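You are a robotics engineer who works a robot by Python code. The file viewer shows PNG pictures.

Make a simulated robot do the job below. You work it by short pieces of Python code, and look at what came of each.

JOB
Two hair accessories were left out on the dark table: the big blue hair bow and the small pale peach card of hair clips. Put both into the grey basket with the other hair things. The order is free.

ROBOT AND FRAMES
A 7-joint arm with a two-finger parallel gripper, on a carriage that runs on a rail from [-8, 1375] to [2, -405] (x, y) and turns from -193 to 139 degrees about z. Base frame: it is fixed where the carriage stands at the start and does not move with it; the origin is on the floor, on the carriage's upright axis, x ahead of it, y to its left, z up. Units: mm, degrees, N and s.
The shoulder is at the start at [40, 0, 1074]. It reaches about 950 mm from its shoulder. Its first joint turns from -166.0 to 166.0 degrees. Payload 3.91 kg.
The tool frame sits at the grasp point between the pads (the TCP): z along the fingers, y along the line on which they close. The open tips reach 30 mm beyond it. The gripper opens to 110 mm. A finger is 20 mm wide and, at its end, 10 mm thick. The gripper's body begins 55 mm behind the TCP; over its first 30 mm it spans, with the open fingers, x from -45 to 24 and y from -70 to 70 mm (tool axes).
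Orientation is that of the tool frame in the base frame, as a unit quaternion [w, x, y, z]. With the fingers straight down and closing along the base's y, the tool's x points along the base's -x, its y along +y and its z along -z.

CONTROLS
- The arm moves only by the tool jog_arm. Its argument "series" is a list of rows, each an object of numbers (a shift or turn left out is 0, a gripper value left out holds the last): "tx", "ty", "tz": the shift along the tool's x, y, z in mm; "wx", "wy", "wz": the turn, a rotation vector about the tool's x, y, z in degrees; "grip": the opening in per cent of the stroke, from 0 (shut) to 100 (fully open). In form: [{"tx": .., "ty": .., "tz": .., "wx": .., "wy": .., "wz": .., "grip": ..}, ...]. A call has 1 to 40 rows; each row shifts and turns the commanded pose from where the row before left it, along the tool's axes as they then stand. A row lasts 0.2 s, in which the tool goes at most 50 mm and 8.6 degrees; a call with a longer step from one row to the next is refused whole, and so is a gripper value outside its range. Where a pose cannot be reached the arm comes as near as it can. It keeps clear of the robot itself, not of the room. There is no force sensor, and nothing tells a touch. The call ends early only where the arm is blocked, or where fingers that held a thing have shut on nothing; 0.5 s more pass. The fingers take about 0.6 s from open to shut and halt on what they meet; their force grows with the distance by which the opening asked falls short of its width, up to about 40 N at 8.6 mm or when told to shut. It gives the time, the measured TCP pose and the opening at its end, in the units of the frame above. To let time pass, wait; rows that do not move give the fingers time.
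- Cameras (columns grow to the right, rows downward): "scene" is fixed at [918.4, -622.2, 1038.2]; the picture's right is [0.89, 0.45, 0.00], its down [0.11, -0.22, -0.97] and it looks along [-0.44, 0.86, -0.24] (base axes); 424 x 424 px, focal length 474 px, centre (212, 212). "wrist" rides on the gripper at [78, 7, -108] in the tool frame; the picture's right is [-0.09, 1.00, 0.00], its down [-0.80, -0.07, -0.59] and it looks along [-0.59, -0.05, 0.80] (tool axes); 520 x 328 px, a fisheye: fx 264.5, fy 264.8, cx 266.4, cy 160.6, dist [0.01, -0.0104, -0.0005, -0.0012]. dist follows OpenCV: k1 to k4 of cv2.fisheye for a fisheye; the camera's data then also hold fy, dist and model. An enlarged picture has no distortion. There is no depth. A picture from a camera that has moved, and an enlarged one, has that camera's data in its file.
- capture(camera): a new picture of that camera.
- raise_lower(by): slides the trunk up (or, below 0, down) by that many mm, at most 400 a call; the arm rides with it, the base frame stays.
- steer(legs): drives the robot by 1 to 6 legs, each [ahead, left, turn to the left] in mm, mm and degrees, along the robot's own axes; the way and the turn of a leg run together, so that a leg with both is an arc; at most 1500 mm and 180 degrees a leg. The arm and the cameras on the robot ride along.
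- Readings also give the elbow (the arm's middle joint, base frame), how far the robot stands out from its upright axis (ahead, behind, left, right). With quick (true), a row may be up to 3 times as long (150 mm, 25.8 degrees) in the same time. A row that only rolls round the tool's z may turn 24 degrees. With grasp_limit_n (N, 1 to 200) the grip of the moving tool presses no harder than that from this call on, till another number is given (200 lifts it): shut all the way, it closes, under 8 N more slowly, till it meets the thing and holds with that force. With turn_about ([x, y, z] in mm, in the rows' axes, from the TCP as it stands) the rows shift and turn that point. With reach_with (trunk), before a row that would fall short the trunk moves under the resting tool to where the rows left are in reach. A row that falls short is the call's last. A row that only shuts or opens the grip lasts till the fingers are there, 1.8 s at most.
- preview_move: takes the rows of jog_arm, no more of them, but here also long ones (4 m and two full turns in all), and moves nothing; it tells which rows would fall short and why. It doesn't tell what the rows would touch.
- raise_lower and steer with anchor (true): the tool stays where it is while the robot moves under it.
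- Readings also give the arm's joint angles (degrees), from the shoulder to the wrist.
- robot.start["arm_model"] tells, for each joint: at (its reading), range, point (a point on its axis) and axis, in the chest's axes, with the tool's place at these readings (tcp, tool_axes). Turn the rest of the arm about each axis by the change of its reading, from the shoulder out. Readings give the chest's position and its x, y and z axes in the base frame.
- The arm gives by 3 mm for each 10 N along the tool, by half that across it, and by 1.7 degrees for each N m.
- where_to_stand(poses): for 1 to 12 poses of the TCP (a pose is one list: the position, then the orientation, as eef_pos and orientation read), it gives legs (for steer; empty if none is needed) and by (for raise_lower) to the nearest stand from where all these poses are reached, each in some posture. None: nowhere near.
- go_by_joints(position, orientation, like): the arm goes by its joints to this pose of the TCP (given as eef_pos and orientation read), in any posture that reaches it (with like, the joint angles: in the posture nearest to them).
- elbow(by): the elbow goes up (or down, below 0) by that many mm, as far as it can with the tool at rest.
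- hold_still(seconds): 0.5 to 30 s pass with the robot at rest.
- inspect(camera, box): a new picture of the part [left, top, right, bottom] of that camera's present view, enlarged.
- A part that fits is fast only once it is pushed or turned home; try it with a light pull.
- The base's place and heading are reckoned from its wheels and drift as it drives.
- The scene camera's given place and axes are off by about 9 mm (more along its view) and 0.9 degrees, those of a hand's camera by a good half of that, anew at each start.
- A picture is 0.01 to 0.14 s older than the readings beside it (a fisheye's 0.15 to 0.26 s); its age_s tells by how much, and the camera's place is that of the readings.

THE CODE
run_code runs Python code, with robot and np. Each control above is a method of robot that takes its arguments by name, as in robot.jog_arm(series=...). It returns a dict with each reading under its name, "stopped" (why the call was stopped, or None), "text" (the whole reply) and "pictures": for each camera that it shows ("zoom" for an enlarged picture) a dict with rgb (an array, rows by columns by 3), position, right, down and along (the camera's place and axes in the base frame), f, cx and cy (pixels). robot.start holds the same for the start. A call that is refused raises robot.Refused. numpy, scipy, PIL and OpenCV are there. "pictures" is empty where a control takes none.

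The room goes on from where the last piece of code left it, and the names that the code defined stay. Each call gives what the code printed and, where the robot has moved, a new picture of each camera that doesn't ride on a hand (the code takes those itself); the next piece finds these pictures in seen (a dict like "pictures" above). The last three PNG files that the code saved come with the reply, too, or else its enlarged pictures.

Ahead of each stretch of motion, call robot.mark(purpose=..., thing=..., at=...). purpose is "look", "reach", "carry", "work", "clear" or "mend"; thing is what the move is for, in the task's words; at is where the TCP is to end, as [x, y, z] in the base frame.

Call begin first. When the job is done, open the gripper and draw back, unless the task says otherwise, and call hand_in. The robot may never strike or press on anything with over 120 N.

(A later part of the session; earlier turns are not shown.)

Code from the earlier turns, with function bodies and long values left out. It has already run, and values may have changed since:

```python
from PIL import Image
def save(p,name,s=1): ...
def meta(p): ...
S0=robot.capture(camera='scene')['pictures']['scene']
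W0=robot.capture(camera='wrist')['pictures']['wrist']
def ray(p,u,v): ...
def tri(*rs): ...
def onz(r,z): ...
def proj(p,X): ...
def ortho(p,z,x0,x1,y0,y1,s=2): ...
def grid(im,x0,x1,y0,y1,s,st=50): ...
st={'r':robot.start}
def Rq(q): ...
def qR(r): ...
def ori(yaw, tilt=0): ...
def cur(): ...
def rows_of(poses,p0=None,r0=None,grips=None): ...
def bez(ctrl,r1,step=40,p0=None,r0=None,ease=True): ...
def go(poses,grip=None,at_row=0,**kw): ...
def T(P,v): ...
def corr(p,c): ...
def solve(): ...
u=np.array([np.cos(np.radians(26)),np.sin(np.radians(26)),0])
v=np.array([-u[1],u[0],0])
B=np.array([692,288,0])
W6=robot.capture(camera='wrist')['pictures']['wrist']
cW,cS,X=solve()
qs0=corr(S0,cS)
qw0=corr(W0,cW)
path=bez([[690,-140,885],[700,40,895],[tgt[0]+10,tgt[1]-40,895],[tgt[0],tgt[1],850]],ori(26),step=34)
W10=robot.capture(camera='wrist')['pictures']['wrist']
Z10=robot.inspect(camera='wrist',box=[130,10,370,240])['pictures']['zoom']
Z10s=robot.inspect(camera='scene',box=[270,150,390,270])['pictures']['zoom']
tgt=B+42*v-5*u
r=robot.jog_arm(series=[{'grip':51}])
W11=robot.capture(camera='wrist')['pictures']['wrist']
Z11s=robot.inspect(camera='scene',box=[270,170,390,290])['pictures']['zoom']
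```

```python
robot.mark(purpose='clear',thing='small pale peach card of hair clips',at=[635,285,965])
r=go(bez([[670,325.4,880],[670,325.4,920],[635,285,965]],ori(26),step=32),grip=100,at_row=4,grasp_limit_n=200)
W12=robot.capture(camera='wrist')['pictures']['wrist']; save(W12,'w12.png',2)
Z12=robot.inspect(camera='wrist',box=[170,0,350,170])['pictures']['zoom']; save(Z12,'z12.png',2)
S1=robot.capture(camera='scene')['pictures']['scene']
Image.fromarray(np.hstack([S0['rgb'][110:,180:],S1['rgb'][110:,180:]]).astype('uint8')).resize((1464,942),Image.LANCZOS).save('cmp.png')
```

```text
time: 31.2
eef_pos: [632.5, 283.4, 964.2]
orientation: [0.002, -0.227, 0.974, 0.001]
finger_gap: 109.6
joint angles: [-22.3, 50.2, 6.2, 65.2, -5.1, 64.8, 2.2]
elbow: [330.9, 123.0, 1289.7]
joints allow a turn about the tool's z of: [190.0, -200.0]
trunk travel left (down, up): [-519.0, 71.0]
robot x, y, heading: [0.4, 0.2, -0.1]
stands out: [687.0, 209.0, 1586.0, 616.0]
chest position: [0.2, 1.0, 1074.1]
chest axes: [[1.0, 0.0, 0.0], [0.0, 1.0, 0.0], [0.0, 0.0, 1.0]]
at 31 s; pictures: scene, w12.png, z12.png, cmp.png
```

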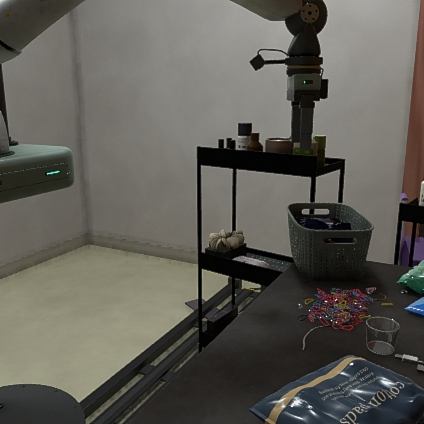

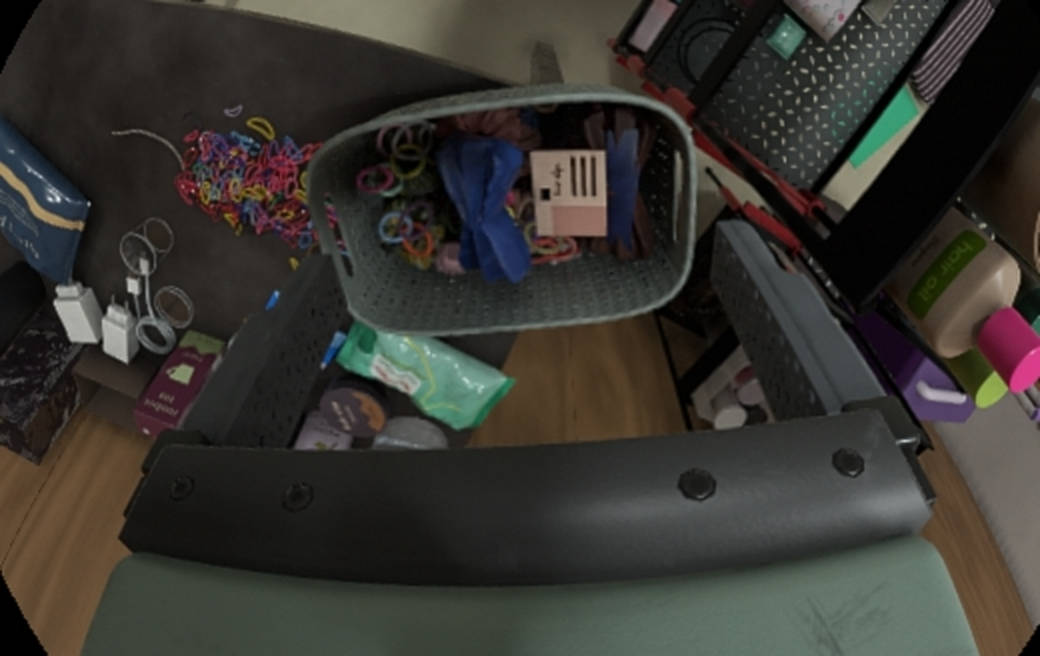

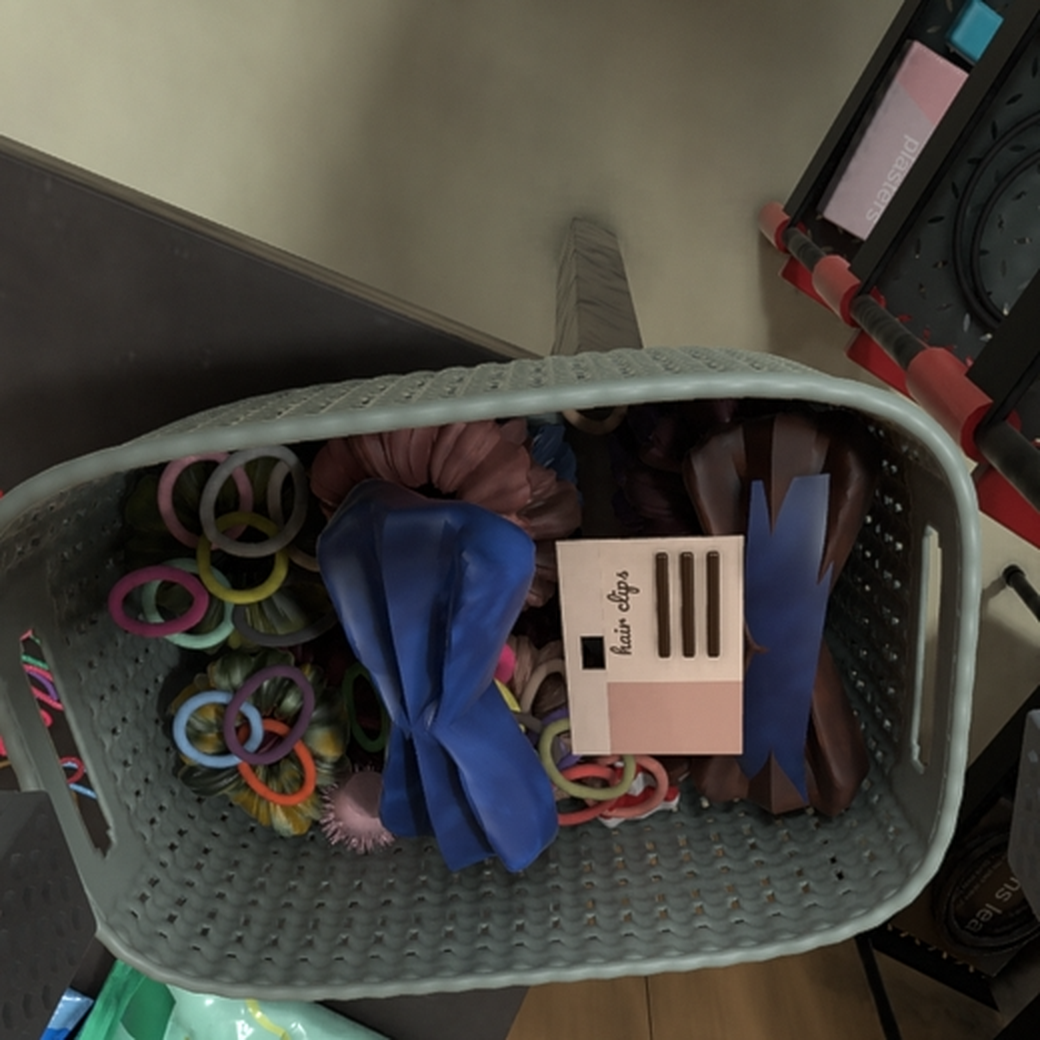

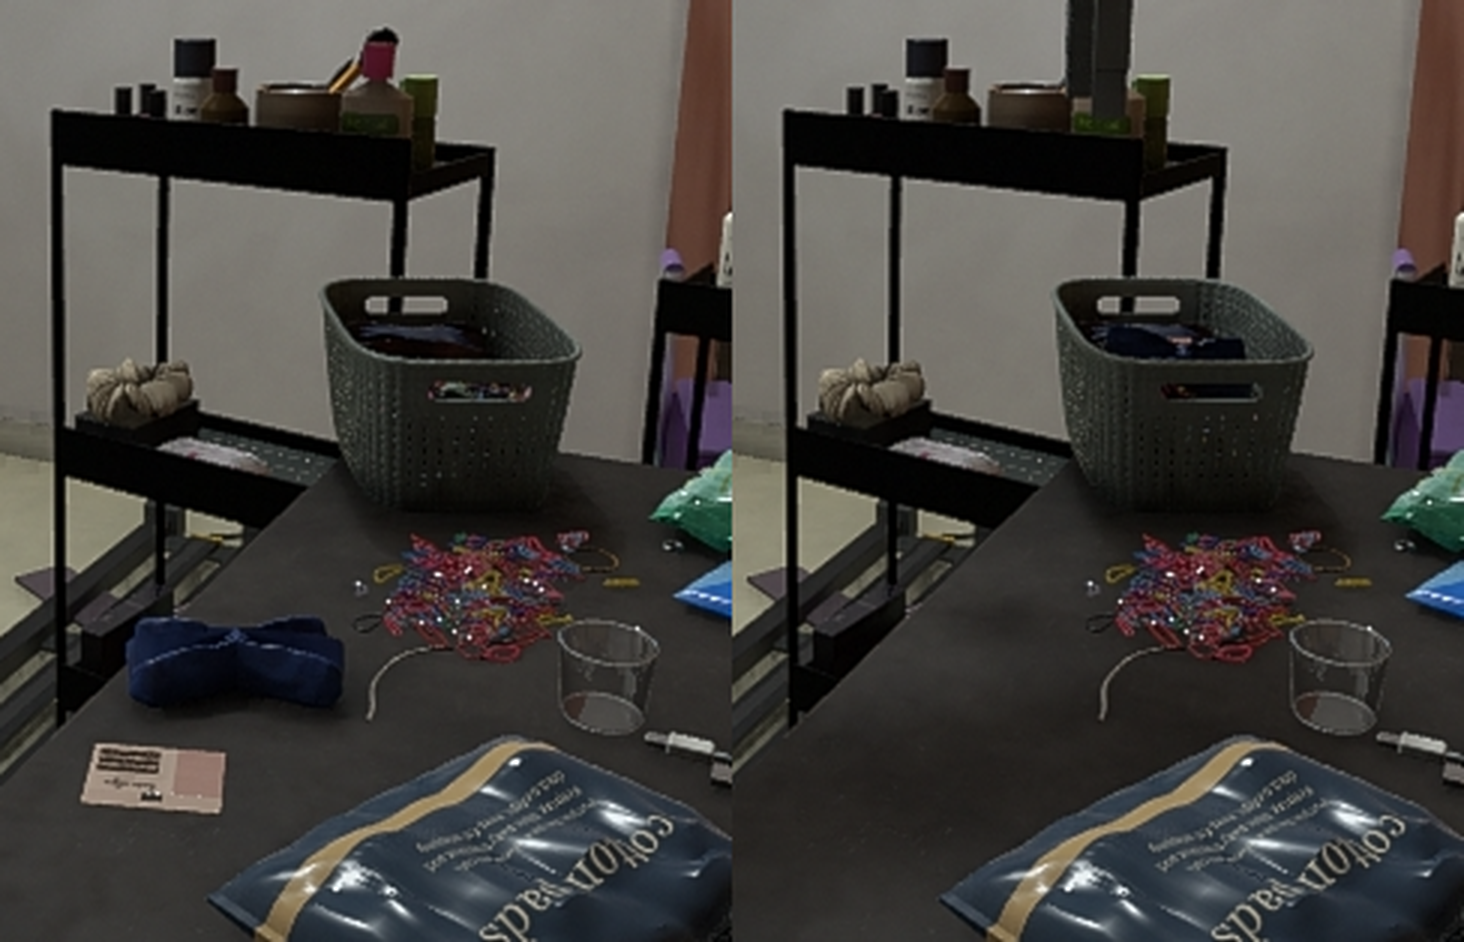

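```python
a=Image.fromarray(np.array(W0['rgb']).astype('uint8')).crop((25,170,75,220)).resize((600,600),Image.LANCZOS)
b=Image.fromarray(np.array(W6['rgb']).astype('uint8')).crop((0,72,100,172)).resize((600,600),Image.LANCZOS)
im=np.hstack([np.array(a),np.array(b)]).astype(float); Image.fromarray((255*(im/255)**0.7).astype('uint8')).save('other.png')
A=(640,860,-520,-280,3)
Image.fromarray(np.hstack([grid(ortho(corr(W0,cW),708,*A),*A),grid(ortho(corr(W6,cW),708,*A),*A)])).save('other2.png')
print(proj(corr(W12,cW),[745,-380,705]))
```

```text
[-29.3  42.3]
at 31 s; pictures: other.png, other2.png
```

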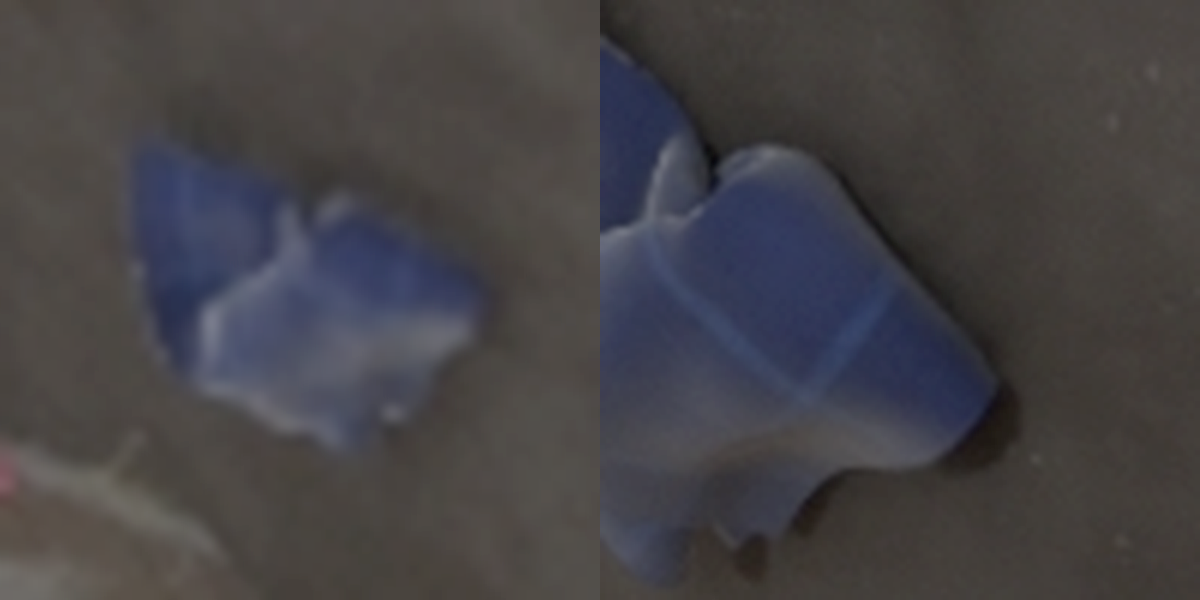

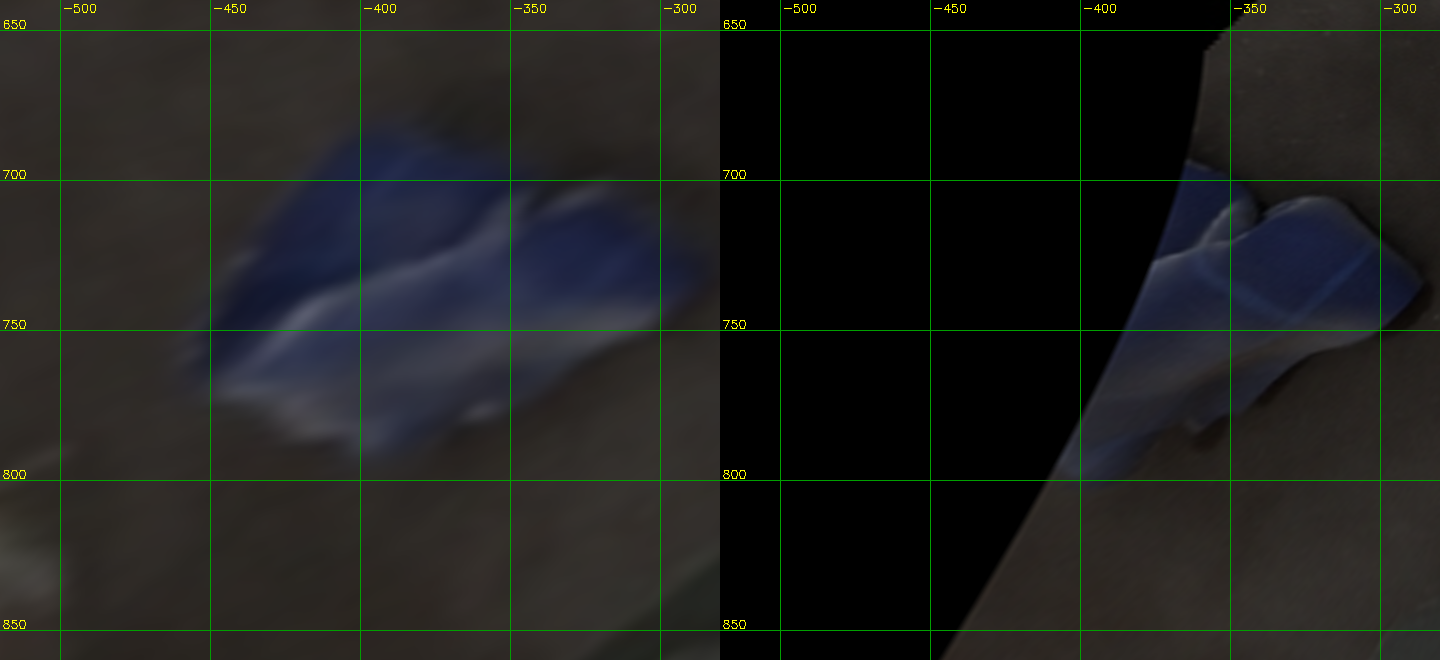

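Request:
hand_in()

```text
Handed in.
```

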